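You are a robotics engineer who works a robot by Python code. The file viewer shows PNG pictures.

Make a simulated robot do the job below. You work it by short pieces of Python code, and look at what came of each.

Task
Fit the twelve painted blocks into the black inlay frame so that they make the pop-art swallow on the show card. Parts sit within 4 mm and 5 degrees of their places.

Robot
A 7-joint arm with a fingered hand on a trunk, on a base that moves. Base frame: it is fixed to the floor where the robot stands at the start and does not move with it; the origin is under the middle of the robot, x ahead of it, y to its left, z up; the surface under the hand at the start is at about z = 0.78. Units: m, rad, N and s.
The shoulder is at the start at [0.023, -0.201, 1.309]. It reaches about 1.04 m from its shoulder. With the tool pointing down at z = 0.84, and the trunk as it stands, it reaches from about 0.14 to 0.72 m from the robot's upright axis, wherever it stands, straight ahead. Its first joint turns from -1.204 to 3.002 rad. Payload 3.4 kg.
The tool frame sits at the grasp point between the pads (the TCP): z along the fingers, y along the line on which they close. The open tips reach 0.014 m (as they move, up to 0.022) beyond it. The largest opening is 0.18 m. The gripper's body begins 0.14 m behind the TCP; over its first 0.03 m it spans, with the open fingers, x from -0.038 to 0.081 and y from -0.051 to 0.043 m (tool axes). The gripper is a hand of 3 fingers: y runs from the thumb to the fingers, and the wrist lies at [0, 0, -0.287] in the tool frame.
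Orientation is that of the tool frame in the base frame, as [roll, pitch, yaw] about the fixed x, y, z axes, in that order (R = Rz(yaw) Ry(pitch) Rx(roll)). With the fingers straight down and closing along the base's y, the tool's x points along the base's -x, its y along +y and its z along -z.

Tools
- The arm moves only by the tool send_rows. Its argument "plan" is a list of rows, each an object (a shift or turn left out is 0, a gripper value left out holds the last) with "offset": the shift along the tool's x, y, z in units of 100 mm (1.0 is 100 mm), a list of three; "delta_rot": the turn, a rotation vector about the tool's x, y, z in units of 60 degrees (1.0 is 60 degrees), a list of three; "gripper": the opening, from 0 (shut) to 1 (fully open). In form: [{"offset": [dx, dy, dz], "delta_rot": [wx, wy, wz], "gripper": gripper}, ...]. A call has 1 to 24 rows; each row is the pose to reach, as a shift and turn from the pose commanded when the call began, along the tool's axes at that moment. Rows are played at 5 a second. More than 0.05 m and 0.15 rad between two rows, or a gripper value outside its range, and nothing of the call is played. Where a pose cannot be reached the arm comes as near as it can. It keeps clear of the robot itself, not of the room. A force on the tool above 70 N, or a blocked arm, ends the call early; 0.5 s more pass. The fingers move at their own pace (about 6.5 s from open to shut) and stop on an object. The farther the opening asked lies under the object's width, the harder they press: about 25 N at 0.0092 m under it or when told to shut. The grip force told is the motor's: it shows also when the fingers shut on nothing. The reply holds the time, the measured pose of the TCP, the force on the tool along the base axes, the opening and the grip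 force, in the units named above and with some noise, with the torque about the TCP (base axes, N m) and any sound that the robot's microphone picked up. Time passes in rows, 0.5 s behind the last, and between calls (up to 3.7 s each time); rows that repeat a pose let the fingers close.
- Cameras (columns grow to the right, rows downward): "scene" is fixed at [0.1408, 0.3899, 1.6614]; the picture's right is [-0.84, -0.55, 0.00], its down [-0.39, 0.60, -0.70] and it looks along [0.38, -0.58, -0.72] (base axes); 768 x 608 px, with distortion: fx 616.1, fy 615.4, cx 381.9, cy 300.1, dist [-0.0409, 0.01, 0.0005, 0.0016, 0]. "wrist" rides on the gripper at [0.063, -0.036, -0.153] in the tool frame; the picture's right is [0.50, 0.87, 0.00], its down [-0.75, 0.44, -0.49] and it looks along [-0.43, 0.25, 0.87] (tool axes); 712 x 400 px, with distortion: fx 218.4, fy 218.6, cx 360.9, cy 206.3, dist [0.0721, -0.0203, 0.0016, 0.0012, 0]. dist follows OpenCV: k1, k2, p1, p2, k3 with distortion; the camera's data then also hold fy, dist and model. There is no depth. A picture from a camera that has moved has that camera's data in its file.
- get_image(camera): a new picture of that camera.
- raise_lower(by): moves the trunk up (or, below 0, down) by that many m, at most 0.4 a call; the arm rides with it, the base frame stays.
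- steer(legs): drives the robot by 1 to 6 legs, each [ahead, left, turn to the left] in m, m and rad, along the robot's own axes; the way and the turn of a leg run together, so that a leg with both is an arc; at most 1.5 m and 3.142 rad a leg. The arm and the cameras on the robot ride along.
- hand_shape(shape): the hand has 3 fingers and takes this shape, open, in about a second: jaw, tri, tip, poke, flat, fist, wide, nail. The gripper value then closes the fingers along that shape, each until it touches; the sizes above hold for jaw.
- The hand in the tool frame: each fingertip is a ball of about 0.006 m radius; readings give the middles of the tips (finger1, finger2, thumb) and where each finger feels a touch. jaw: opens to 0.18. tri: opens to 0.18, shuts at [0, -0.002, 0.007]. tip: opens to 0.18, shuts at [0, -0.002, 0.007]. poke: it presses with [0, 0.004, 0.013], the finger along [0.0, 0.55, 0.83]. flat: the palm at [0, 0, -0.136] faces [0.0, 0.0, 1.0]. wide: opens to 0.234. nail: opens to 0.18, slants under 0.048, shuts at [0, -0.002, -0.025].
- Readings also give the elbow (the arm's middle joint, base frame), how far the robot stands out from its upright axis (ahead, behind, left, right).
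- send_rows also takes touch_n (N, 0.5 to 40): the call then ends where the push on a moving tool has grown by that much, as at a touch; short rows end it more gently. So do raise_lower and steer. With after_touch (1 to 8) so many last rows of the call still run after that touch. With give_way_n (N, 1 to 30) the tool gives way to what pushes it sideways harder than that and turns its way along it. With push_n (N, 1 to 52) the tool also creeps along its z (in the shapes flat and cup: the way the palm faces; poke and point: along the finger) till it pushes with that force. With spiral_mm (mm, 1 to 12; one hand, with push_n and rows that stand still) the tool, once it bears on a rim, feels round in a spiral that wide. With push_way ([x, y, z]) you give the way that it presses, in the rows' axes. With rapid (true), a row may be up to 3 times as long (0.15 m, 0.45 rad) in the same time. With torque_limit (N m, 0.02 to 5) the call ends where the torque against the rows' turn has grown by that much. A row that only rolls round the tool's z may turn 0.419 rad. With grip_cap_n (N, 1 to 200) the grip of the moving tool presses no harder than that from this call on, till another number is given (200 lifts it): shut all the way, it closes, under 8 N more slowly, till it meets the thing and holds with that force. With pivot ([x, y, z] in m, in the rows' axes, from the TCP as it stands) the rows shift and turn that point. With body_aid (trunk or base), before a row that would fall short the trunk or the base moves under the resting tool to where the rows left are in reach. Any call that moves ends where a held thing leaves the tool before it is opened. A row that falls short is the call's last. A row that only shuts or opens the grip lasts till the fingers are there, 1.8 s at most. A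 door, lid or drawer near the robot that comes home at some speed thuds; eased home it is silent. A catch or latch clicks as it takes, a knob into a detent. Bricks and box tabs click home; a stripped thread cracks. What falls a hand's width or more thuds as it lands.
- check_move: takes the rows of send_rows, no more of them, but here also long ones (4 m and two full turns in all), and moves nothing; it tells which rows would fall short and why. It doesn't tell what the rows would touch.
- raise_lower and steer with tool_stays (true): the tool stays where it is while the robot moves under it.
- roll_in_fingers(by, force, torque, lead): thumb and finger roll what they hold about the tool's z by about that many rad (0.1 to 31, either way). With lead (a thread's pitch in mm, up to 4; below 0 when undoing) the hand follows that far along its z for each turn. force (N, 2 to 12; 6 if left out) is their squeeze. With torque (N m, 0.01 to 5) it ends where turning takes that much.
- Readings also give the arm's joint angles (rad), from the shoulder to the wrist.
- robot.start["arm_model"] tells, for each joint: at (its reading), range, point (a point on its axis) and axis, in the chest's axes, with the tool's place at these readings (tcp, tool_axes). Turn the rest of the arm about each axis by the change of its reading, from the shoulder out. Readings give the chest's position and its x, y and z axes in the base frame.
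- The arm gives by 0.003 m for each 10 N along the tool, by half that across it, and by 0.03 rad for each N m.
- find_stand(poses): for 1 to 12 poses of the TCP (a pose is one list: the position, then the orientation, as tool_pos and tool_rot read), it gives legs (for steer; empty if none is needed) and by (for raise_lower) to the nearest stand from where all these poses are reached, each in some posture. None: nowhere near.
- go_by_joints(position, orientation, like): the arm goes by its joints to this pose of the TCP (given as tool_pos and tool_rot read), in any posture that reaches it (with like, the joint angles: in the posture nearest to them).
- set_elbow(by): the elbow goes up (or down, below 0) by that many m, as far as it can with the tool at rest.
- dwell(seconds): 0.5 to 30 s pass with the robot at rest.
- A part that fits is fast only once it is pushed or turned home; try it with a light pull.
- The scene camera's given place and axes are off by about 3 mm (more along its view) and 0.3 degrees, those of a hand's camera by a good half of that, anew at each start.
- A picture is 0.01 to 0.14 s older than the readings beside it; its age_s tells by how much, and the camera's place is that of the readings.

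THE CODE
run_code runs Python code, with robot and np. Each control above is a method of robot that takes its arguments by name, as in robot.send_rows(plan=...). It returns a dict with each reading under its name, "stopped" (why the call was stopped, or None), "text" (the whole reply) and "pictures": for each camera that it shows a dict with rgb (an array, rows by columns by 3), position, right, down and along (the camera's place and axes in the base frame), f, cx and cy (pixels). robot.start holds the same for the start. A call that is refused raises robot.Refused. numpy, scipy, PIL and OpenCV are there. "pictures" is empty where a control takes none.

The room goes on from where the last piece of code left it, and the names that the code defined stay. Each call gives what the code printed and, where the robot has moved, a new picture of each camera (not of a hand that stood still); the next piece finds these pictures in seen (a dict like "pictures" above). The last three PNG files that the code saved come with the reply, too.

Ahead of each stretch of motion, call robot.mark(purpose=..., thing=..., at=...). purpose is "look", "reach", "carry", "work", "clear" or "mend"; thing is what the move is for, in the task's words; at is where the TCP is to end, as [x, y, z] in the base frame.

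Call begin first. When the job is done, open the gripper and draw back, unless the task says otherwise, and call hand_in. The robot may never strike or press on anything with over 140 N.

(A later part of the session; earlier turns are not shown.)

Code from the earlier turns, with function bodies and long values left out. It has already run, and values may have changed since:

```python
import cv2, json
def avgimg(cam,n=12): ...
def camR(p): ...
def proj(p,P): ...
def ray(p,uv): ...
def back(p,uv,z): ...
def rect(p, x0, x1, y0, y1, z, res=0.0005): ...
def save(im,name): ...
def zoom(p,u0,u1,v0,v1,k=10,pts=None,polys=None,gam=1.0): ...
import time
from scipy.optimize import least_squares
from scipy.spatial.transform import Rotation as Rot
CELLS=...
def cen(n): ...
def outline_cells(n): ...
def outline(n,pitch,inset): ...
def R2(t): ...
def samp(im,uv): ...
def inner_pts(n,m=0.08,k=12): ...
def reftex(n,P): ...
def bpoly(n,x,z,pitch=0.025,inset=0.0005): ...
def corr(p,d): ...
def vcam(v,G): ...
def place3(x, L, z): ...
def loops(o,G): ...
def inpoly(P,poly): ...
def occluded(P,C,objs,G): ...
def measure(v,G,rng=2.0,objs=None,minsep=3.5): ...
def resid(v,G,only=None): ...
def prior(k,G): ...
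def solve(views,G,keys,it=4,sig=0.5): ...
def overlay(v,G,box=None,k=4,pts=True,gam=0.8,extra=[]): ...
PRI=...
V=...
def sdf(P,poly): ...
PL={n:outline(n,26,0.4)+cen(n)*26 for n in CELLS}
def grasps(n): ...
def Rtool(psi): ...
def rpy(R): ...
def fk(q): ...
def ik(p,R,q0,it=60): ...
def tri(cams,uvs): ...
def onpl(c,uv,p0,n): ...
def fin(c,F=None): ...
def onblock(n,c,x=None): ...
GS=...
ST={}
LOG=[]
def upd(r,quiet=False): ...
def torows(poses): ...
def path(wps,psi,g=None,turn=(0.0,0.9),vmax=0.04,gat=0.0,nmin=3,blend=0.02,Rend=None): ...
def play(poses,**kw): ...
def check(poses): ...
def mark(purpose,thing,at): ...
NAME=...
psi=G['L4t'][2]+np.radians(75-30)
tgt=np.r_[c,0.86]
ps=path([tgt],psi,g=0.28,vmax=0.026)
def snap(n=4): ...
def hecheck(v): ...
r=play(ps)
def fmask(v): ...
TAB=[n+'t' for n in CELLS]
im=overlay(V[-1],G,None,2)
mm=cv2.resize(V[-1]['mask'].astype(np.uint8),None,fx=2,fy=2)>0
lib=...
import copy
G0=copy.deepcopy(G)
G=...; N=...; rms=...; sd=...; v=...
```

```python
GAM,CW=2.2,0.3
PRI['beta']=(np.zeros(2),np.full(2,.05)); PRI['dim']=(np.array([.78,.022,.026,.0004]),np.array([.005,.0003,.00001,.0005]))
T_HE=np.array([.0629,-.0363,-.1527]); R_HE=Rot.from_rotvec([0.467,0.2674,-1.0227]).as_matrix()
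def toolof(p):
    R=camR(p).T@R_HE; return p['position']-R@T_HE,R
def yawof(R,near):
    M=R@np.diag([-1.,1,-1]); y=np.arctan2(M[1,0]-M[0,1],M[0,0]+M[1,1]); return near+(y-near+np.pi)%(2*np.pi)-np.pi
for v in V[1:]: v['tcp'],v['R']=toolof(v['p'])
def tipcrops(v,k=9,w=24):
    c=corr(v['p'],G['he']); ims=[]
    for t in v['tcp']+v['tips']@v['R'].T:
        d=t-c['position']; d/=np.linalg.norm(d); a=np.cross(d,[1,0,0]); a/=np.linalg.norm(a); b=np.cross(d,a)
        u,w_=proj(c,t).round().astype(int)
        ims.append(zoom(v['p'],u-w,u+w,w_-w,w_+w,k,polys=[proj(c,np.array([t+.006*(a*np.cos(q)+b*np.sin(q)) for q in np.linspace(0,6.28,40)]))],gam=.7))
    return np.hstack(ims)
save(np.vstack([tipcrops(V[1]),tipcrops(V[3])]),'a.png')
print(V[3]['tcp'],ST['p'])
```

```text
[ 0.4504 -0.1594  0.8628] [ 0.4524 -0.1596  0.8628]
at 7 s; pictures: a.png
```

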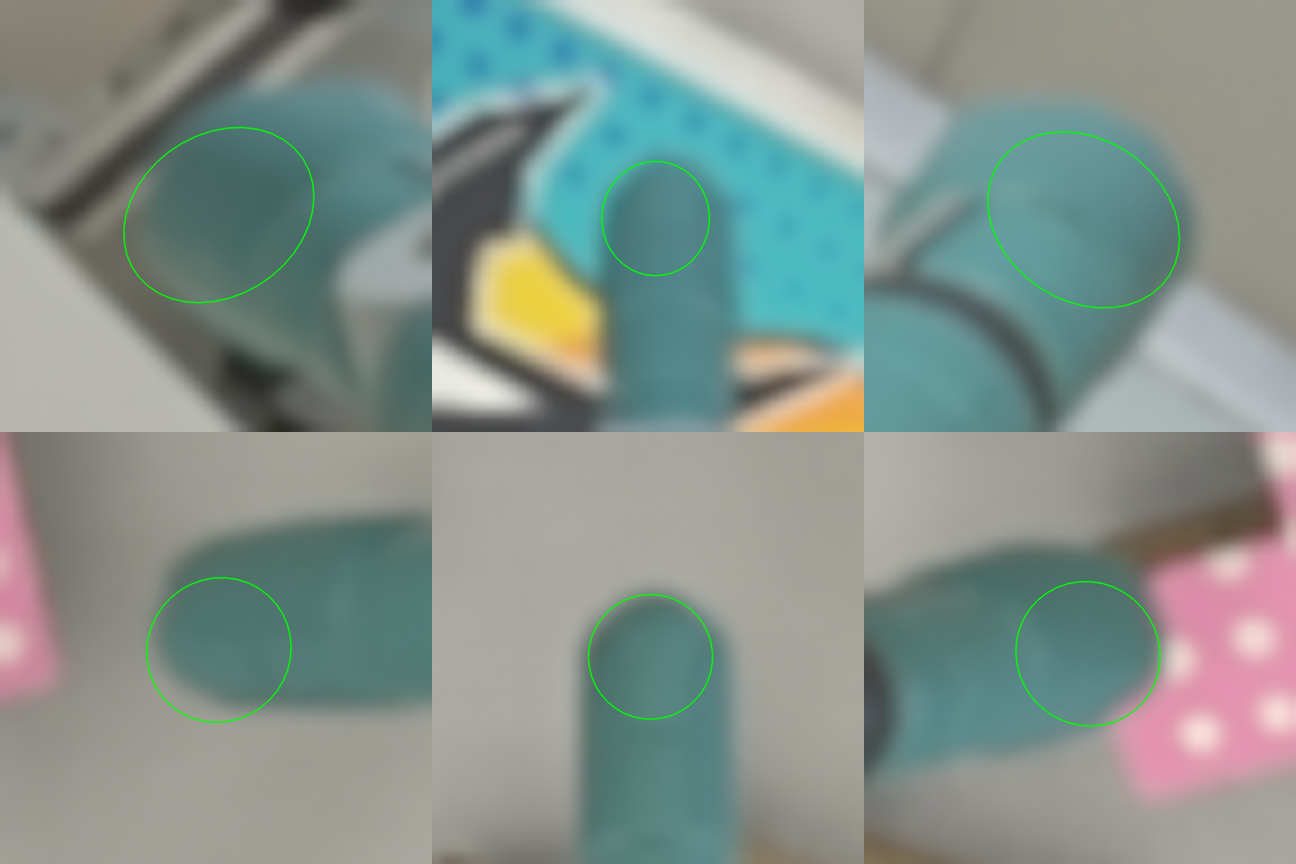

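```python
def snap(objs,n=4):
    p=avgimg('wrist',n); t,R=toolof(p); print('cam-tool minus reading mm',((t-ST['p'])*1000).round(2),'rot mrad',(Rot.from_matrix(R@ST['R'].T).as_rotvec()*1000).round(1))
    ST['p'],ST['R']=t,R; ST['psi']=yawof(R,ST['psi'])
    v=dict(id=len(V),cam='wrist',p=p,tcp=t,R=R,psi=ST['psi'],tips=np.array(ST['fingertips']),objs=list(objs),M={}); v['mask']=fmask(v); V.append(v); G['v%d'%v['id']]=np.zeros(6)
    return v
def ba(new=(),rngs=(2.5,1.5),show=('he','dim','fd','F0'),views=None,it=2):
    views=views or V
    for rng in rngs:
        for v in new: v['M']=measure(v,G,rng)
        keys=['he','sc','dim','fd','beta']+sorted(set(o for v in views for o in v['M']))+['v%d'%v['id'] for v in views if v['cam']=='wrist']
        sd,rms,N=solve(views,G,keys,it=it)
    print('rms %.3f N %d'%(rms,N))
    for k in list(show)+['v%d'%v['id'] for v in new if v['cam']=='wrist']: print('  ',k,(G[k]*1000).round(2),'+-',(sd[k]*1000).round(2))
ba(V,(1.5,))
ST['p'],ST['R']=V[3]['tcp'],V[3]['R']
c=onblock('L4',GS['L4'][1]); psi=G['L4t'][2]+np.radians(45); tgt=np.r_[c,G['dim'][0]+0.022+0.007-0.0044]
mark('reach',NAME['L4'],tgt)
play(path([tgt],psi)); print(tgt,np.degrees(psi))
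v=snap(['F0']+TAB); ba([v],show=('he','dim','fd','L4t'))
print(v['tcp'],onblock('L4',GS['L4'][1]))
save(overlay(v,G,(270,450,70,250),7),'b.png')
```

```text
rms 0.124 N 2883
   he [ 0.41  0.2   0.31  0.78 -0.09 -1.95] +- [0.61 0.98 1.44 0.84 1.23 1.7 ]
   dim [780.96  22.12  26.     0.39] +- [1.65 0.1  0.01 0.03]
   fd [103.88  77.97  14.49  18.53   7.91] +- [0.17 0.16 0.14 0.29 0.56]
   F0 [  427.67  -475.91 -1724.86] +- [0.56 0.59 2.04]
   v1 [ 0.16  0.1  -0.14 -0.38 -0.5   0.6 ] +- [0.26 0.26 0.26 0.74 0.78 0.71]
   v2 [-0.17 -0.07  0.38  0.77  0.02 -0.51] +- [0.26 0.26 0.26 0.77 0.79 0.71]
   v3 [ 0.02  0.01 -0.24 -0.52 -0.14 -0.29] +- [0.3  0.3  0.28 0.82 0.84 0.77]
t: 8.6 | tool_pos: [0.4531, -0.1619, 0.8048] | tool_rot: [3.138, -0.007, -1.85] | wrist_force: [-0.8, 0.3, -0.4] | torque: [0.02, 0.04, -0.01] | opening: 0.05 | grasp_force: 0.1 | fingertips: [[0.0267, 0.0163, 0.0066], [-0.0271, 0.0156, 0.0073], [-0.0001, -0.0309, 0.0071]] | joint angles: [0.588, 0.916, -1.232, 2.361, 0.826, -1.63, -1.541] | joints allow a turn about the tool's z of: [4.887, -1.571] | psi 74.00 | stopped: None
[ 0.4521 -0.1621  0.8056] 74.19924021201935
cam-tool minus reading mm [ 1.5  -0.44 -0.8 ] rot mrad [-0.3 -4.2 -0.6]
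rms 0.143 N 3763
   he [ 0.52  0.91  1.08 -0.15 -0.16 -2.37] +- [0.54 0.96 1.43 0.7  1.14 1.67]
   dim [779.96  22.07  26.     0.36] +- [1.62 0.07 0.01 0.03]
   fd [103.97  78.05  14.52  18.55   7.86] +- [0.15 0.15 0.14 0.28 0.55]
   L4t [ 464.02 -173.99  509.42] +- [0.53 0.67 2.85]
   v4 [-1.    0.01  0.39 -1.04  0.44 -0.06] +- [0.22 0.22 0.22 0.66 0.69 0.68]
[ 0.4546 -0.1623  0.804 ] [ 0.4528 -0.1613]
at 9 s; pictures: scene, wrist, b.png
```

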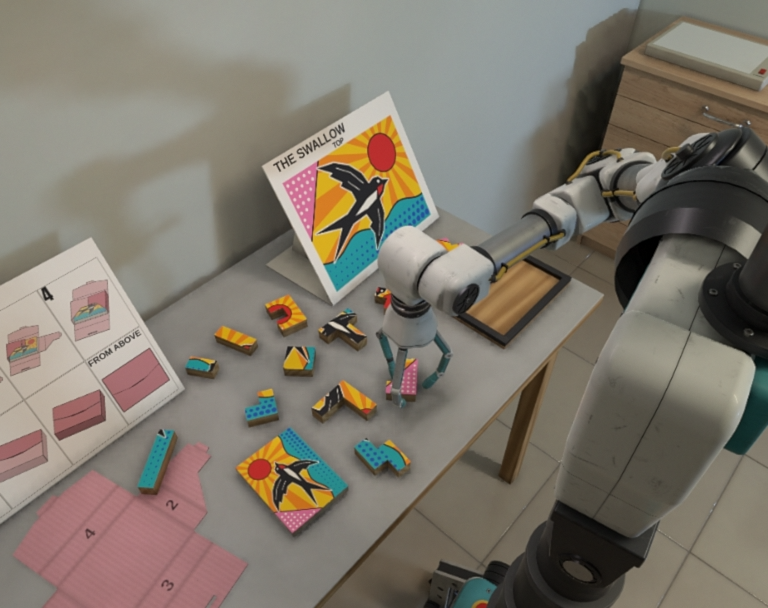

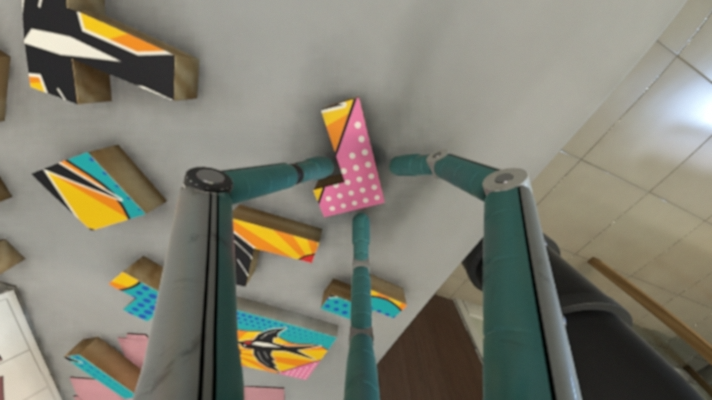

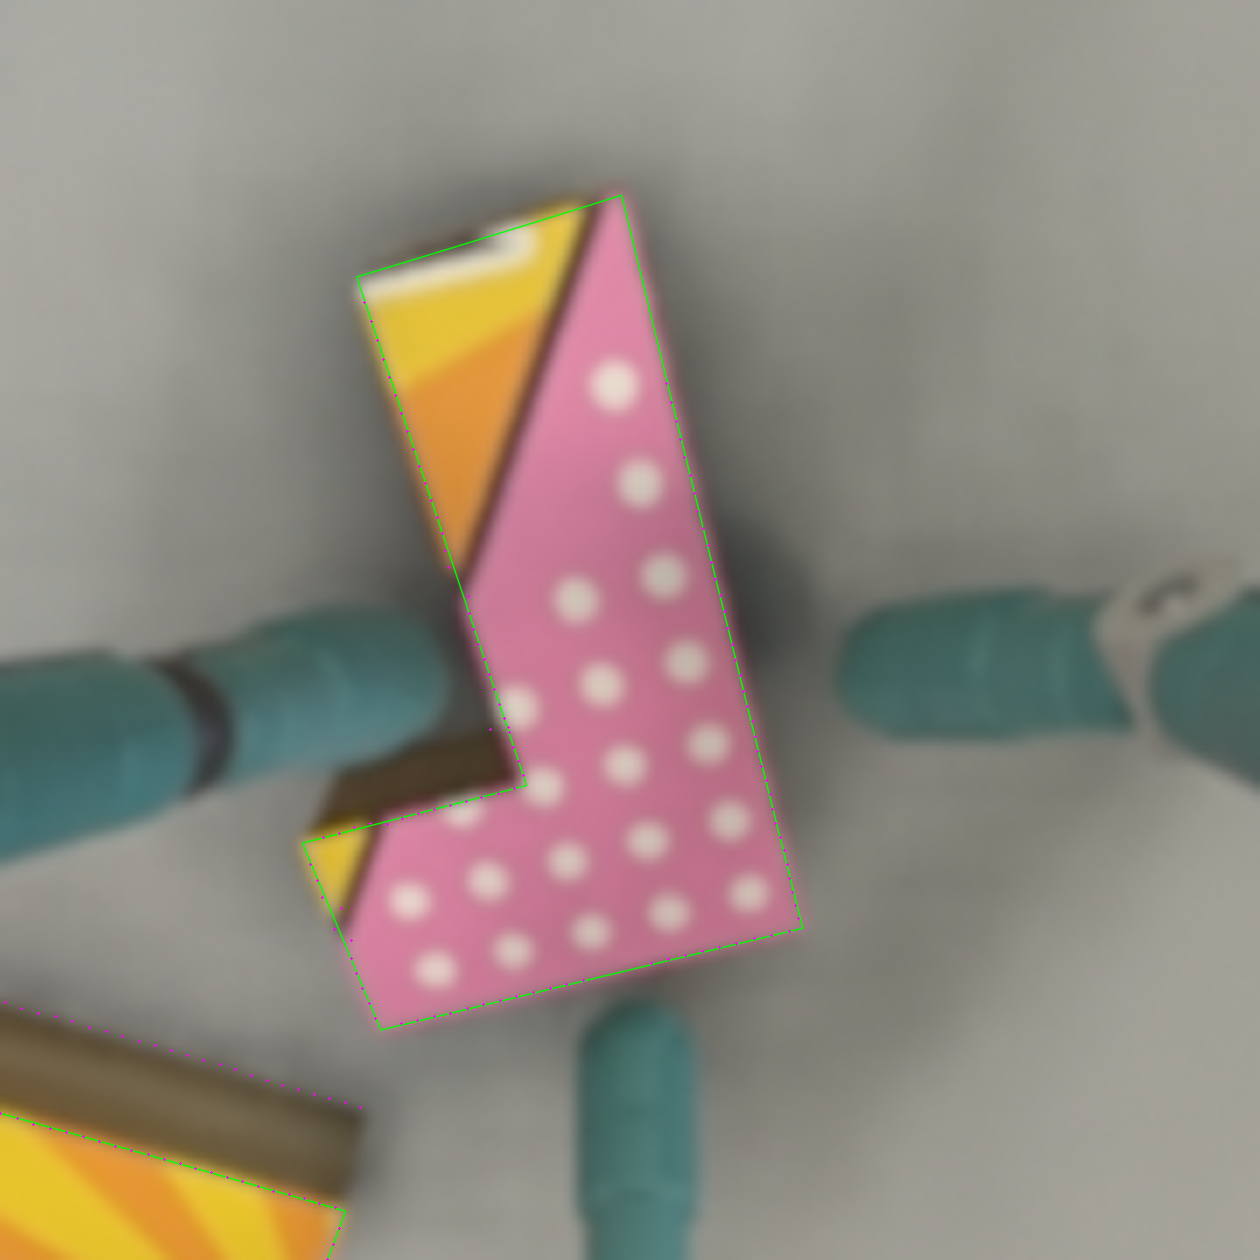

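```python
print(V[-1]['tcp'],rpy(V[-1]['R']))
print(toolof(seen['wrist'])[0],rpy(toolof(seen['wrist'])[1]))
for i in range(4):
    r=robot.get_image(camera='wrist'); p=r['pictures']['wrist']; t,R=toolof(p); print(t,np.array(rpy(R)),p['age_s'],r['taken'])
print(robot.check_move(plan=[dict(offset=[0,0,0])])['text'])
print(t+np.array(ST['fingertips'])@R.T)
old=V.pop(); v=snap(['F0']+TAB); ba([v],show=('he','dim','fd','L4t'))
print(np.abs(old['p']['rgb']-v['p']['rgb']).mean(),np.abs(old['p']['rgb']-v['p']['rgb']).max())
print(LOG[-1]['chest axes'],LOG[-2]['chest axes'],LOG[-1]['chest position'],LOG[-2]['chest position'])
```

```text
[ 0.4546 -0.1623  0.804 ] [-3.1410930287395686, -0.006143335494464219, -1.8506390956860521]
[ 0.4546 -0.1623  0.804 ] [-3.1410930287395686, -0.006143335494464219, -1.8506390956860521]
[ 0.4546 -0.1623  0.804 ] [-3.1411 -0.0061 -1.8506] 0.035 
[ 0.4546 -0.1623  0.804 ] [-3.1411 -0.0061 -1.8506] 0.035 
[ 0.4546 -0.1623  0.804 ] [-3.1411 -0.0061 -1.8506] 0.035 
[ 0.4546 -0.1623  0.804 ] [-3.1411 -0.0061 -1.8506] 0.035 
every row is in reach
fingertips at the last pose, as now bent (base frame): [[0.431, -0.184, 0.798], [0.446, -0.132, 0.798], [0.484, -0.171, 0.798]]
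[[ 0.4316 -0.1835  0.7976]
 [ 0.4471 -0.132   0.7965]
 [ 0.4843 -0.1708  0.7969]]
cam-tool minus reading mm [0. 0. 0.] rot mrad [0. 0. 0.]
rms 0.130 N 3736
   he [ 0.77  0.93  1.09 -0.35  0.1  -2.36] +- [0.54 0.96 1.43 0.7  1.13 1.67]
   dim [780.09  22.08  26.     0.39] +- [1.61 0.07 0.01 0.03]
   fd [103.91  78.01  14.52  18.58   7.89] +- [0.15 0.15 0.14 0.28 0.55]
   L4t [ 463.87 -174.11  509.13] +- [0.53 0.67 2.96]
   v4 [-1.03  0.02  0.38 -1.08  0.22 -0.18] +- [0.22 0.22 0.22 0.65 0.68 0.67]
3.200665 8.0
[[0.9999, 0.0002, -0.0128], [-0.0001, 1.0, 0.0044], [0.0128, -0.0044, 0.9999]] [[0.9999, 0.0002, -0.0128], [-0.0001, 1.0, 0.0044], [0.0128, -0.0044, 0.9999]] [0.1105, 0.005, 1.3084] [0.1104, 0.0049, 1.3084]
at 9 s; pictures: scene, wrist
```

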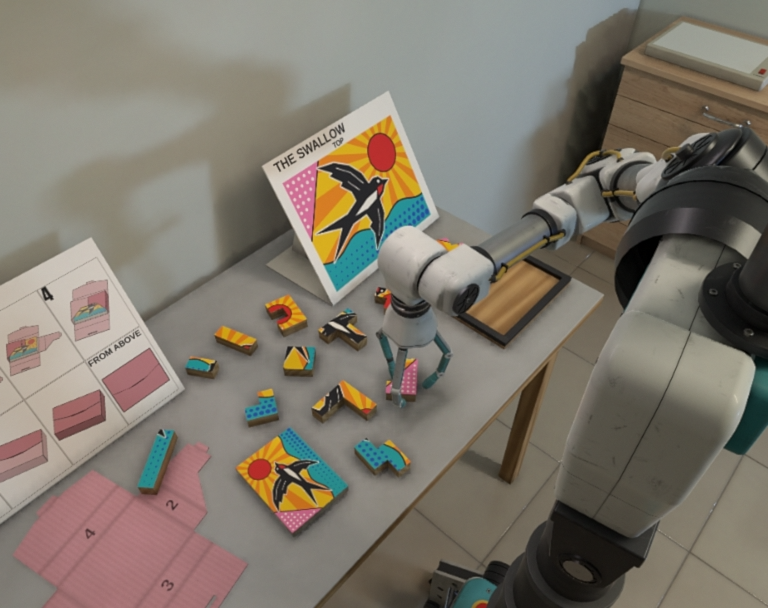

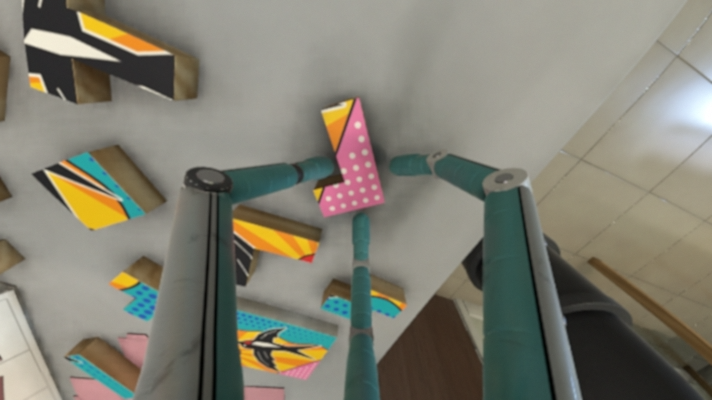

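```python
import re,ast
def getcmd(n=24,a=0.05):
    rs=np.random.RandomState(1); O=[];Y=[]; tp=np.array(ST['fingertips'])
    for i in range(n*3):
        o=rs.uniform(-a,a,3); t=robot.check_move(plan=[dict(offset=list(map(float,o*10)))])['text']
        if 'every row' not in t: continue
        Y.append(ast.literal_eval(t[t.index('[['):t.index(']]')+2])); O.append(o+tp)
        if len(O)>=n: break
    O=np.vstack(O);Y=np.vstack(Y); R=Rot.align_vectors(Y-Y.mean(0),O-O.mean(0))[0].as_matrix(); p=Y.mean(0)-R@O.mean(0)
    return p,R,(Y-O@R.T-p).std()
t0=time.time(); p,R,e=getcmd(); print(p,np.array(rpy(R)),e,time.time()-t0)
VSIG=np.array([6e-4]*3+[1.5e-3]*3)
ba([V[-1]],show=('he','dim','fd','L4t','v1','v2','v3'))
def vtool(v): d=G['v%d'%v['id']]; return v['tcp']+d[:3],Rot.from_rotvec(d[3:]).as_matrix()@v['R']
print(vtool(V[-1])[0],onblock('L4',GS['L4'][1]))
for L in LOG:
    x,Rx,_,_=fk(L['joint angles']); Rc=np.array(L['chest axes']).T; print(Rc@x+L['chest position'],np.array(rpy(Rc@Rx)),L['tool_pos'],L['tool_rot'])
```

```text
[ 0.4538 -0.1622  0.805 ] [-3.1399 -0.0025 -1.8451] 0.00035680706880055504 3.170018434524536
rms 0.129 N 3733
   he [ 0.77  0.8   0.92 -0.3   0.46 -2.2 ] +- [0.66 1.02 1.46 0.89 1.28 1.79]
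   dim [780.29  22.08  26.     0.4 ] +- [1.64 0.07 0.01 0.03]
   fd [103.87  77.97  14.56  18.59   7.9 ] +- [0.16 0.15 0.15 0.28 0.56]
   L4t [ 463.96 -174.36  509.45] +- [0.65 0.78 3.  ]
   v1 [ 0.24  0.2  -0.23 -0.21 -1.11  0.84] +- [0.47 0.46 0.45 1.01 1.08 0.91]
   v2 [-0.18 -0.07  0.58  0.8  -0.78 -0.65] +- [0.48 0.46 0.44 1.07 1.12 0.92]
   v3 [ 1.04  0.02 -0.76 -0.53 -0.47 -0.52] +- [0.41 0.42 0.38 0.93 0.97 0.88]
   v4 [-1.09  0.01  0.41 -1.67  0.44 -0.27] +- [0.41 0.42 0.38 0.87 0.92 0.9 ]
[ 0.4535 -0.1623  0.8044] [ 0.4527 -0.1616]
[ 0.3808 -0.5621  1.1057] [-3.1352  0.0004 -3.1408] [0.3831, -0.5691, 1.1027] [-3.141, -0.001, -3.142]
[ 0.4871 -0.5526  1.1066] [-3.1375 -0.0008 -3.1392] [0.4877, -0.5595, 1.1018] [3.141, -0.003, -3.14]
[ 0.4501 -0.1535  0.8641] [-3.1405 -0.0013 -1.8492] [0.4524, -0.1596, 0.8628] [3.142, 0.006, -1.85]
[ 0.4534 -0.1557  0.8069] [-3.1395 -0.0121 -1.8506] [0.4531, -0.1619, 0.8048] [3.138, -0.007, -1.85]
at 9 s; pictures: scene, wrist
```

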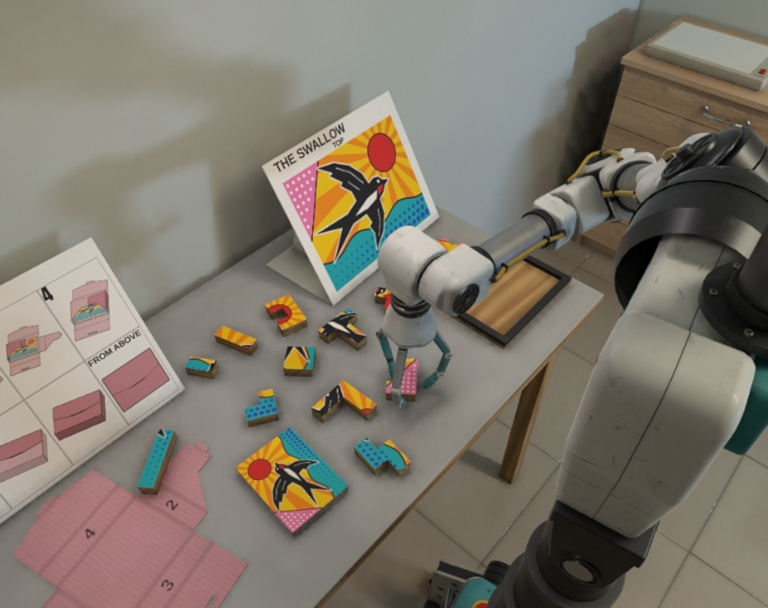

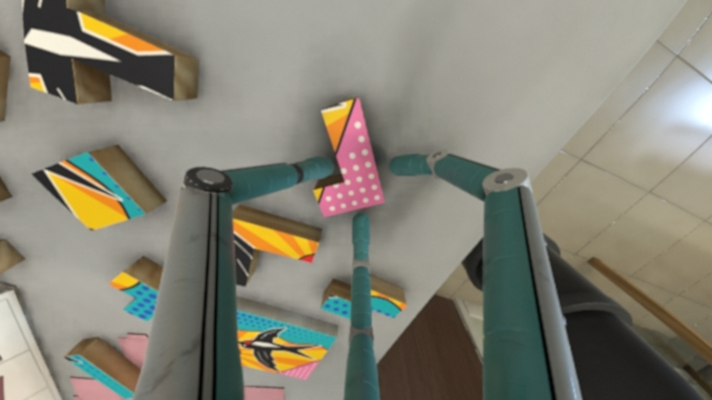

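```python
MS={}
def setcmd():
    p,R,e=getcmd(40,0.06); ST['p'],ST['R']=p,R; ST['psi']=yawof(R,ST['psi']); print('cmd',p,np.array(rpy(R)),round(e,5))
def upd(r,quiet=False):
    ST.update(r); MS['p']=np.array(r['tool_pos']); MS['R']=Rot.from_euler('xyz',r['tool_rot']).as_matrix()
    LOG.append({**{k:v for k,v in r.items() if k!='pictures'},'cp':ST['p'].copy(),'cR':ST['R'].copy()})
    if not quiet: print(' | '.join(l for l in r['text'].split('\n') if not l.startswith(('stands','chest','trunk','elbow','shape','robot x','joints allow'))),'| meas-cmd',((MS['p']-ST['p'])*1000).round(1),(Rot.from_matrix(MS['R']@ST['R'].T).as_rotvec()*1000).round(0),'| stopped:',r['stopped'])
    return r
def play(poses,**kw):
    while poses:
        k=len(poses) if len(poses)<=24 else min(24,len(poses)-4)
        part,poses=poses[:k],poses[k:]
        r=robot.send_rows(plan=torows(part),**kw)
        ST['p'],ST['R']=np.array(part[-1][0]),part[-1][1]
        for q in part: ST['psi']=yawof(q[1],ST['psi'])
        upd(r,quiet=bool(poses) and not r['stopped'])
        if r['stopped']:
            print('STOPPED',r['stopped']); setcmd(); return r
    return r
def snap(objs,n=4):
    p=avgimg('wrist',n); t,R=toolof(p); print('cam-tool minus reading mm',((t-MS['p'])*1000).round(2),'rot mrad',(Rot.from_matrix(R@MS['R'].T).as_rotvec()*1000).round(1))
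    v=dict(id=len(V),cam='wrist',p=p,tcp=t,R=R,tips=np.array(ST['fingertips']),objs=list(objs),M={},cp=ST['p'].copy(),cR=ST['R'].copy(),mp=MS['p'].copy()); v['mask']=fmask(v); V.append(v)
    d=0.5*np.r_[MS['p']-t,Rot.from_matrix(MS['R']@R.T).as_rotvec()*0.6]; G['v%d'%v['id']]=d.copy(); PRI['v%d'%v['id']]=(d,VSIG)
    return v
for v,L in zip(V[1:],LOG): PRI['v%d'%v['id']]=(0.5*np.r_[L['tool_pos']-v['tcp'],0.6*Rot.from_matrix(Rot.from_euler('xyz',L['tool_rot']).as_matrix()@v['R'].T).as_rotvec()],VSIG)
setcmd()
tgt=ST['p']+[-0.0007,0.0006,0.0003]; psi=G['L4t'][2]+np.radians(45)
mark('reach',NAME['L4'],tgt)
play([(tgt,Rtool(psi),None),(tgt,Rtool(psi),0.0)],grip_cap_n=8)
TAB.remove('L4t'); G['L4t2']=G['L4t'].copy()
v=snap(['F0','L4t2']+TAB); ba([v],show=('he','dim','L4t','L4t2')); print(vtool(v)[0],ST['p'])
save(overlay(v,G,(270,450,70,250),7),'b.png')
```

```text
cmd [ 0.4537 -0.1623  0.805 ] [-3.1404 -0.0021 -1.8454] 0.00037
t: 10.1 | tool_pos: [0.4525, -0.1623, 0.8035] | tool_rot: [3.14, -0.007, -1.85] | wrist_force: [0.1, -0.7, -0.4] | torque: [0.01, -0.01, 0.02] | opening: 0.0293 | grasp_force: 8.0 | fingertips: [[0.0177, 0.0109, 0.0069], [-0.0183, 0.0107, 0.0073], [-0.0003, -0.0193, 0.0068]] | touch: [[0.0152, 0.0074, 0.0068], [-0.0152, 0.008, 0.0066], [0.0006, -0.0163, 0.0068]] | joint angles: [0.586, 0.918, -1.232, 2.365, 0.824, -1.63, -1.539] | meas-cmd [-0.5 -0.6 -1.8] [-6.  3. -3.] | stopped: None
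cam-tool minus reading mm [0.02 1.12 0.26] rot mrad [ 1.3 -3.2 -0.3]
rms 0.135 N 4574
   he [ 0.92  0.84  1.01 -1.2   0.92 -2.06] +- [0.62 1.   1.45 0.79 1.21 1.77]
   dim [780.13  22.06  26.     0.4 ] +- [1.62 0.06 0.01 0.02]
   L4t [ 464.03 -174.28  509.74] +- [0.62 0.75 2.99]
   L4t2 [ 461.43 -174.85  495.34] +- [0.63 0.76 3.22]
   v5 [-0.05 -0.85  0.61 -2.08  0.78 -0.61] +- [0.35 0.35 0.33 0.79 0.83 0.83]
[ 0.4525 -0.162   0.8044] [ 0.453  -0.1617  0.8053]
at 10 s; pictures: scene, wrist, b.png
```

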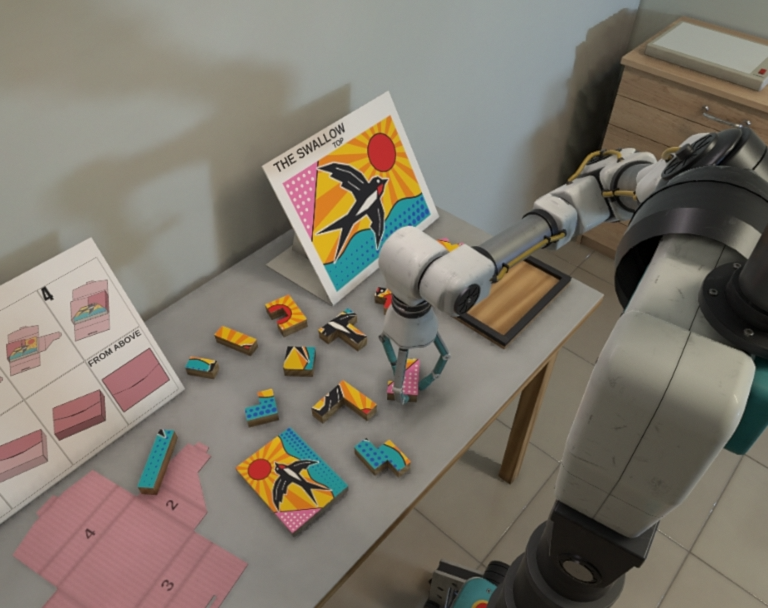

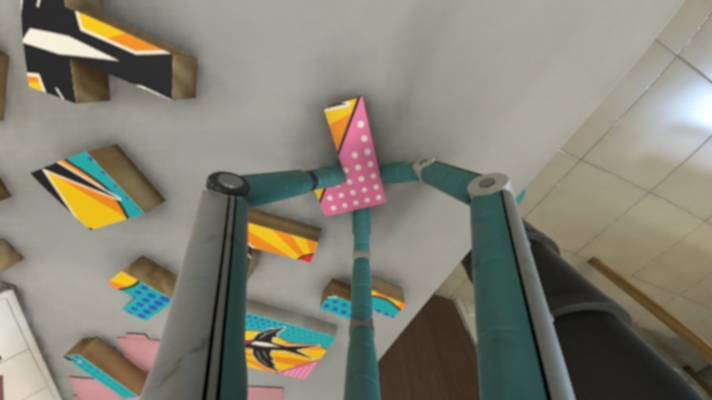

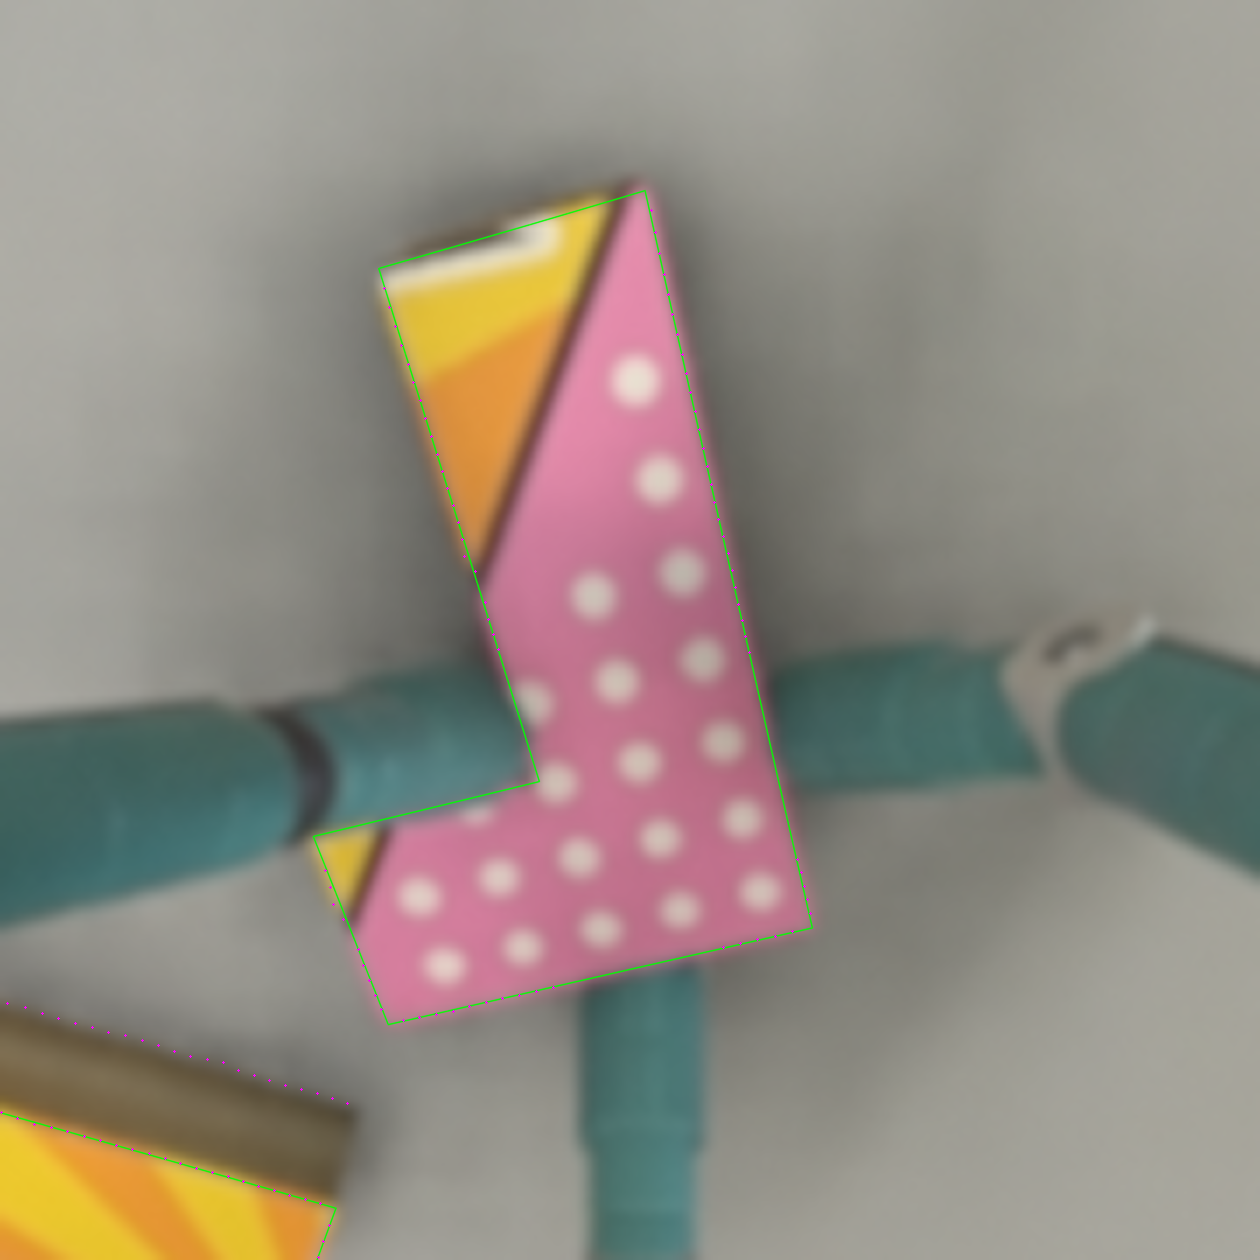

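```python
hl=r'''
HELD={}
def T6(x): return np.array([x[0],x[1],x[3]]),Rot.from_rotvec([x[4],x[5],0]).as_matrix()@Rot.from_euler('z',x[2]).as_matrix()
def X6(p,R):
    z=R[:,2]; a=np.cross([0,0,1],z); a=a*np.arcsin(min(1,np.linalg.norm(a)))/(np.linalg.norm(a)+1e-15); M=Rot.from_rotvec(-a).as_matrix()@R
    return np.array([p[0],p[1],np.arctan2(M[1,0],M[0,0]),p[2],a[0],a[1]])
def sethand(n,key,v):
    x=G[key]; p,R=T6(np.r_[x,G['dim'][0]+G['dim'][1],0,0] if len(x)==3 else x); t,Rt=vtool(v)
    HELD.update(n=n,p=Rt.T@(p-t),R=Rt.T@R,key=key,v=v)
    tb=(v['tips']-HELD['p'])@HELD['R']; return tb
def tipinfo(n,tb):
    print('tips in block (picture mm)',(tb*1000+np.r_[cen(n)*26,0]).round(1).tolist(),'dist',sdf(tb[:,:2]*1000+cen(n)*26,PL[n])[0].round(1))
def heldx(v): t,Rt=vtool(v); return X6(t+Rt@HELD['p'],Rt@HELD['R'])
def slip(v,free=False):
    # block's motion in the hand since the grasp, from its painted top
    n=HELD['n']; v0=HELD['v']; L=np.c_[inner_pts(n,0.03,22)*0.026,np.zeros(len(inner_pts(n,0.03,22)))]
    c=vcam(v0,G); t,Rt=vtool(v0)
    f=lambda d:proj(c,t+(HELD['p']+(L@Rot.from_rotvec(d[3:]).as_matrix().T+d[:3])@HELD['R'].T)@Rt.T)
    uv=f(np.zeros(6)); i=uv.round().astype(int); ok=~v0['mask'][i[:,1],i[:,0]]; A=samp(v0['p']['rgb'],uv[ok])
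    sg=np.array([2,2,2,30,30,30] if free else [1,1,.15,4,4,30])
    def res(d):
        I=samp(v['p']['rgb'],f(d/1000)[ok]); g=(I*A).sum(0)/(A*A).sum(0); return np.r_[((I-g*A)/25).ravel(),d/sg]
    r=least_squares(res,np.full(6,1e-3),diff_step=None,jac=lambda d:np.array([(res(d+e)-res(d-e))/(2*e.sum()) for e in np.diag([.1,.1,.1,2,2,2])]).T)
    return r.x/1000,np.std(r.fun)*25
FK=['F0']; PLACED=[]
def pic(x,n,F=None):
    F=G[FK[0]] if F is None else F
    return np.r_[R2(-F[2])@(x[:2]-F[:2])*1000-cen(n)*26,np.degrees((x[2]-F[2]+np.pi)%(2*np.pi)-np.pi)]
def lookheld(full=False,show=('he','dim','fd'),free=False):
    n=HELD['n']; v=snap(FK+TAB+PLACED); k=n+'h%d'%v['id']; G[k]=heldx(v); v['occ']=[k]
    if full: ba([v],show=tuple(show)+tuple(FK))
    else: local(v)
    sethand(n,HELD['key'],HELD['v'])
    d,e=slip(v,free); print('slip mm/mrad',(d*1000).round(2),'res %.1f'%e,'free',(slip(v,True)[0]*1000).round(2))
    HELD['p']=HELD['p']+HELD['R']@d[:3]; HELD['R']=HELD['R']@Rot.from_rotvec(d[3:]).as_matrix()
    G[k]=heldx(v); x=G[k]; HELD['x']=x
    print('held off place (a,b mm, deg)',pic(x,n).round(2),'bottom over floor %.1f'%((x[3]-G['dim'][1]-G['dim'][0]-G['fd'][4])*1000),'tilt',(x[4:]*1000).round(1),'vis-cmd',((vtool(v)[0]-ST['p'])*1000).round(2))
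    save(overlay(v,G,(240,480,60,280),6,extra=[loops(k,G)[0]],pts=False),'b.png'); return v
def local(v,keys=(),rngs=(3,1.8,1.3)):
    for rng in rngs:
        v['M']=measure(v,G,rng); sd,rms,N=solve([v],G,['v%d'%v['id']]+list(keys),it=3)
    k='v%d'%v['id']; print('local rms %.3f N %d'%(rms,N),(G[k]*1000).round(2),'+-',(sd[k]*1000).round(2)); return sd
def goal(n,off,hgt):
    # tool pose that puts the held block at its place + off (mm,mm,deg), bottom hgt mm over the floor
    F=G[FK[0]]; p=np.r_[fin(cen(n)*26+np.asarray(off[:2]),F),G['dim'][0]+G['fd'][4]+G['dim'][1]+hgt/1000]; R=Rot.from_euler('z',F[2]+np.radians(off[2])).as_matrix()
    Rt=R@HELD['R'].T; return p-Rt@HELD['p'],Rt
def split(R,near):
    y=yawof(R,near); return y,Rot.from_matrix(R@Rtool(y).T).as_rotvec()
'''
exec(hl)
def fmask(v):
    m=np.zeros((400,712),np.uint8); tp=v['tips']; uv=proj(v['p'],v['tcp']+tp@v['R'].T)+[0,-1.5]
    K={2:[(227,183,218),(207,180,190),(166,173,178)],0:[(487,183,512),(505,180,530),(550,171,545)]}
    I=lambda a:tuple(int(round(x)) for x in a)
    for i in range(3):
        if i==1:
            cv2.line(m,I(uv[i]),(362,330),1,26); cv2.line(m,(362,330),(363,420),1,42); continue
        r=np.hypot(*tp[i,:2]); A=np.array(K[i],float); mid=A[1]+(A[2]-A[1])*0.55
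        a=[np.interp(r,[.02,.031,.055,.096],[A[0,j],A[1,j],mid[j],A[2,j]]) for j in range(3)]; k=np.array(a[:2]); b=np.array([a[2],400])
        cv2.line(m,I(uv[i]),I(k),1,25); mid=uv[i]*.62+k*.38+[0,-2]; cv2.line(m,I(uv[i]),I(mid),1,26); cv2.line(m,I(mid),I(k+[0,4]),1,38)
        cv2.fillPoly(m,[np.int32([k+[-33,-18],k+[33,-18],b+[62,0],b+[-62,0]])],1)
    return m>0
V[-1]['mask']=fmask(V[-1])
tipinfo('L4',sethand('L4','L4t2',V[-1]))
p,R=goal('L4',(3,-3,0),16); psi,e=split(R,ST['psi']-2.2); print(p,np.degrees(psi),e)
ps=path([ST['p']+[0,0,0.045],np.r_[p[:2],0.85],p],psi,turn=(0.08,0.9),Rend=e)
if 'every row' in check(ps):
    mark('carry',NAME['L4'],goal('L4',(0,0,0),0)[0]); play(ps); v=lookheld(True)
```

```text
tips in block (picture mm) [[-106.5, 56.0, -4.6], [-81.2, 81.6, -5.3], [-72.3, 47.7, -4.6]] dist [2.9 4.  4.7]
[ 0.4984 -0.402   0.8283] -53.27413713324699 [0.0051 0.0049 0.    ]
22 rows; every row is in reach
fingertips at the last pose, as now bent (base frame): [[0.496, -0.381, 0.822], [0.517, -0.41, 0.822], [0.483, -0.413, 0.822]]
t: 11.6 | tool_pos: [0.4585, -0.1965, 0.8497] | tool_rot: [3.14, 0.001, -2.187] | wrist_force: [-0.8, 1.1, 0.4] | torque: [0.01, -0.01, -0.01] | opening: 0.0075 | grasp_force: 0.0 | fingertips: [[0.0089, 0.0047, 0.007], [-0.0085, 0.0045, 0.0068], [-0.0008, -0.0089, 0.008]] | joint angles: [0.59, 1.018, -1.094, 2.44, 0.953, -1.663, -1.255] | stopped in row 6: the held thing left the tool; the commanded pose is now the measured one | meas-cmd [-39.9 205.5  21.4] [   3.   -9. 1884.] | stopped: stopped in row 6: the held thing left the tool; the commanded pose is now the measured one
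STOPPED stopped in row 6: the held thing left the tool; the commanded pose is now the measured one
cmd [ 0.4593 -0.1961  0.8513] [-3.139   0.0001 -2.1886] 0.0007
cam-tool minus reading mm [1.35 0.1  0.34] rot mrad [-1.   0.4 -2.8]
rms 0.133 N 5331
   he [ 0.97  0.86  1.   -1.15  1.41 -1.83] +- [0.59 0.99 1.44 0.73 1.14 1.73]
   dim [780.02  22.06  26.     0.4 ] +- [1.61 0.06 0.01 0.02]
   fd [103.89  77.99  14.59  18.67   7.96] +- [0.15 0.15 0.14 0.28 0.55]
   F0 [  428.31  -475.45 -1725.  ] +- [0.61 0.66 2.07]
   v6 [-0.49 -0.16  0.16  0.11 -1.71  0.5 ] +- [0.31 0.3  0.3  0.85 0.76 0.75]
slip mm/mrad [  -6.94    2.66   -0.17   -3.29    9.15 -107.95] res 39.8 free [   3.21   12.85  -20.71 -950.94  323.32 -168.27]
held off place (a,b mm, deg) [-182.03  -58.59  101.67] bottom over floor 37.7 tilt [2.8 4.5] vis-cmd [ 0.03 -0.42 -1.06]
at 12 s; pictures: scene, wrist, b.png
```

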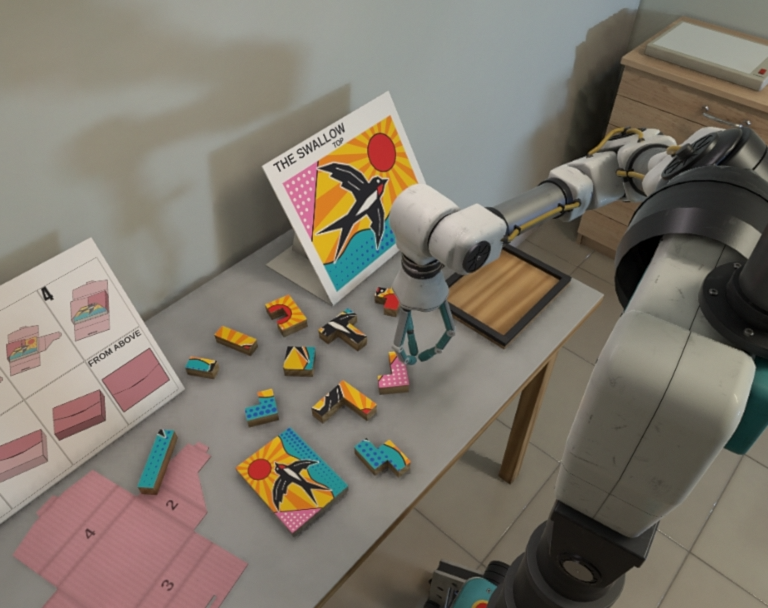

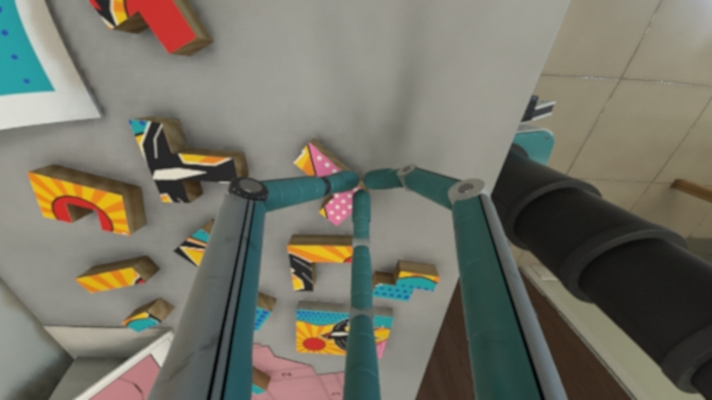

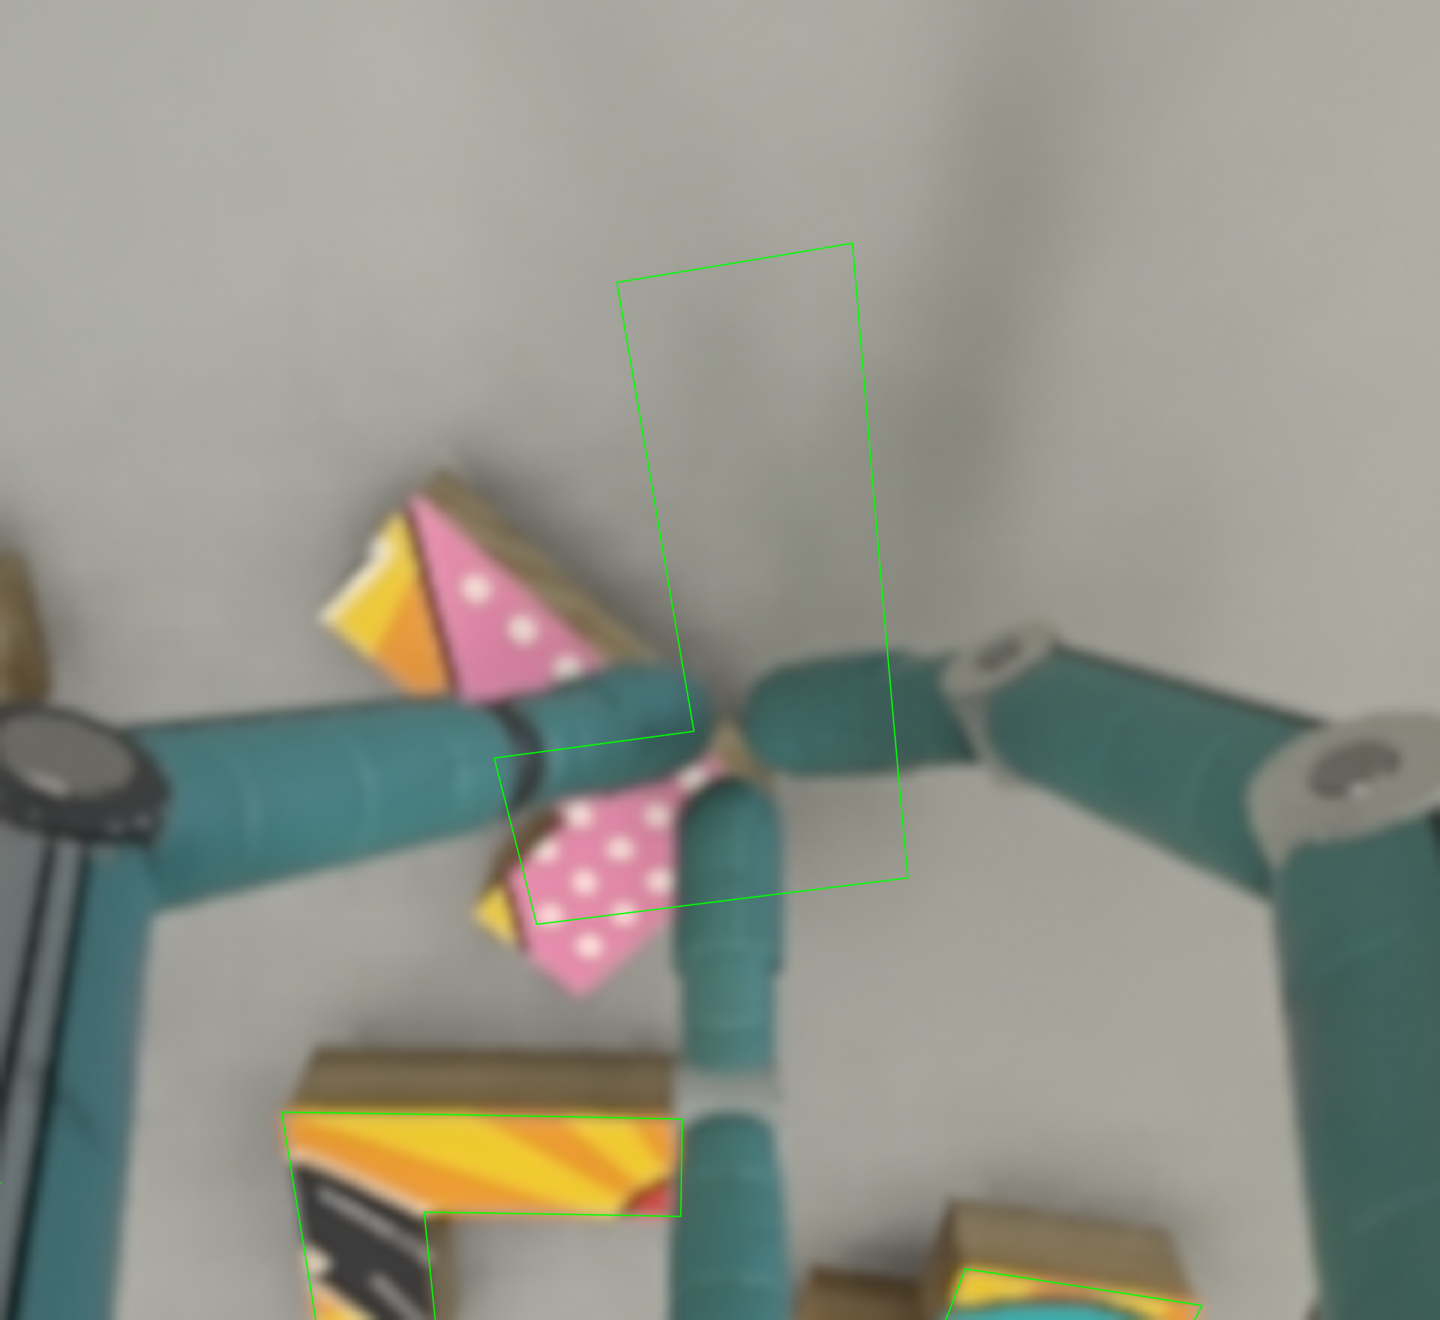

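```python
def texfit(n,c,x0,z,mask=None,span=0.012,dth=0.4):
    P=inner_pts(n); T=reftex(n,P)
    def res(x):
        W=(P*0.026)@R2(x[2]).T+x[:2]; uv=proj(c,np.c_[W,np.full(len(W),z)]); I=samp(c['rgb'],uv)
        r=(I-1.08*T)
        return r.ravel()
    best=min((least_squares(res,x0+np.array([a,b,t]),x_scale=[.001,.001,.03],loss='cauchy',f_scale=20,max_nfev=30) for a in(-span,0,span) for b in(-span,0,span) for t in(-dth,0,dth)),key=lambda r:r.cost)
    return best.x
v=V[-1]; v['occ']=[]
G['L4t3']=texfit('L4',corr(avgimg('scene',3),G['sc']),G['L4t2']+[.018,-.003,.1],0.802); print(G['L4t3'])
v['objs'].append('L4t3'); cv2.rectangle(v['mask'].view(np.uint8),(215,170),(500,212),1,-1)
cv2.rectangle(v['mask'].view(np.uint8),(215,170),(290,400),1,-1);cv2.rectangle(v['mask'].view(np.uint8),(440,170),(520,400),1,-1)
ba([v],show=('he','dim','L4t3'))
save(overlay(v,G,(240,480,60,280),6),'b.png')
save(np.vstack([tipcrops(V[1]),tipcrops(V[3]),tipcrops(V[-1])]),'a.png')
```

```text
[ 0.489  -0.178   0.7262]
rms 0.134 N 5369
   he [ 0.93  0.87  1.01 -1.15  1.37 -1.84] +- [0.58 0.99 1.44 0.73 1.14 1.72]
   dim [779.99  22.06  26.     0.39] +- [1.61 0.06 0.01 0.02]
   L4t3 [ 487.93 -178.63  706.71] +- [0.64 0.78 6.95]
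   v6 [-0.49 -0.16  0.17  0.09 -1.67  0.52] +- [0.31 0.3  0.3  0.86 0.76 0.75]
at 12 s; pictures: b.png, a.png
```

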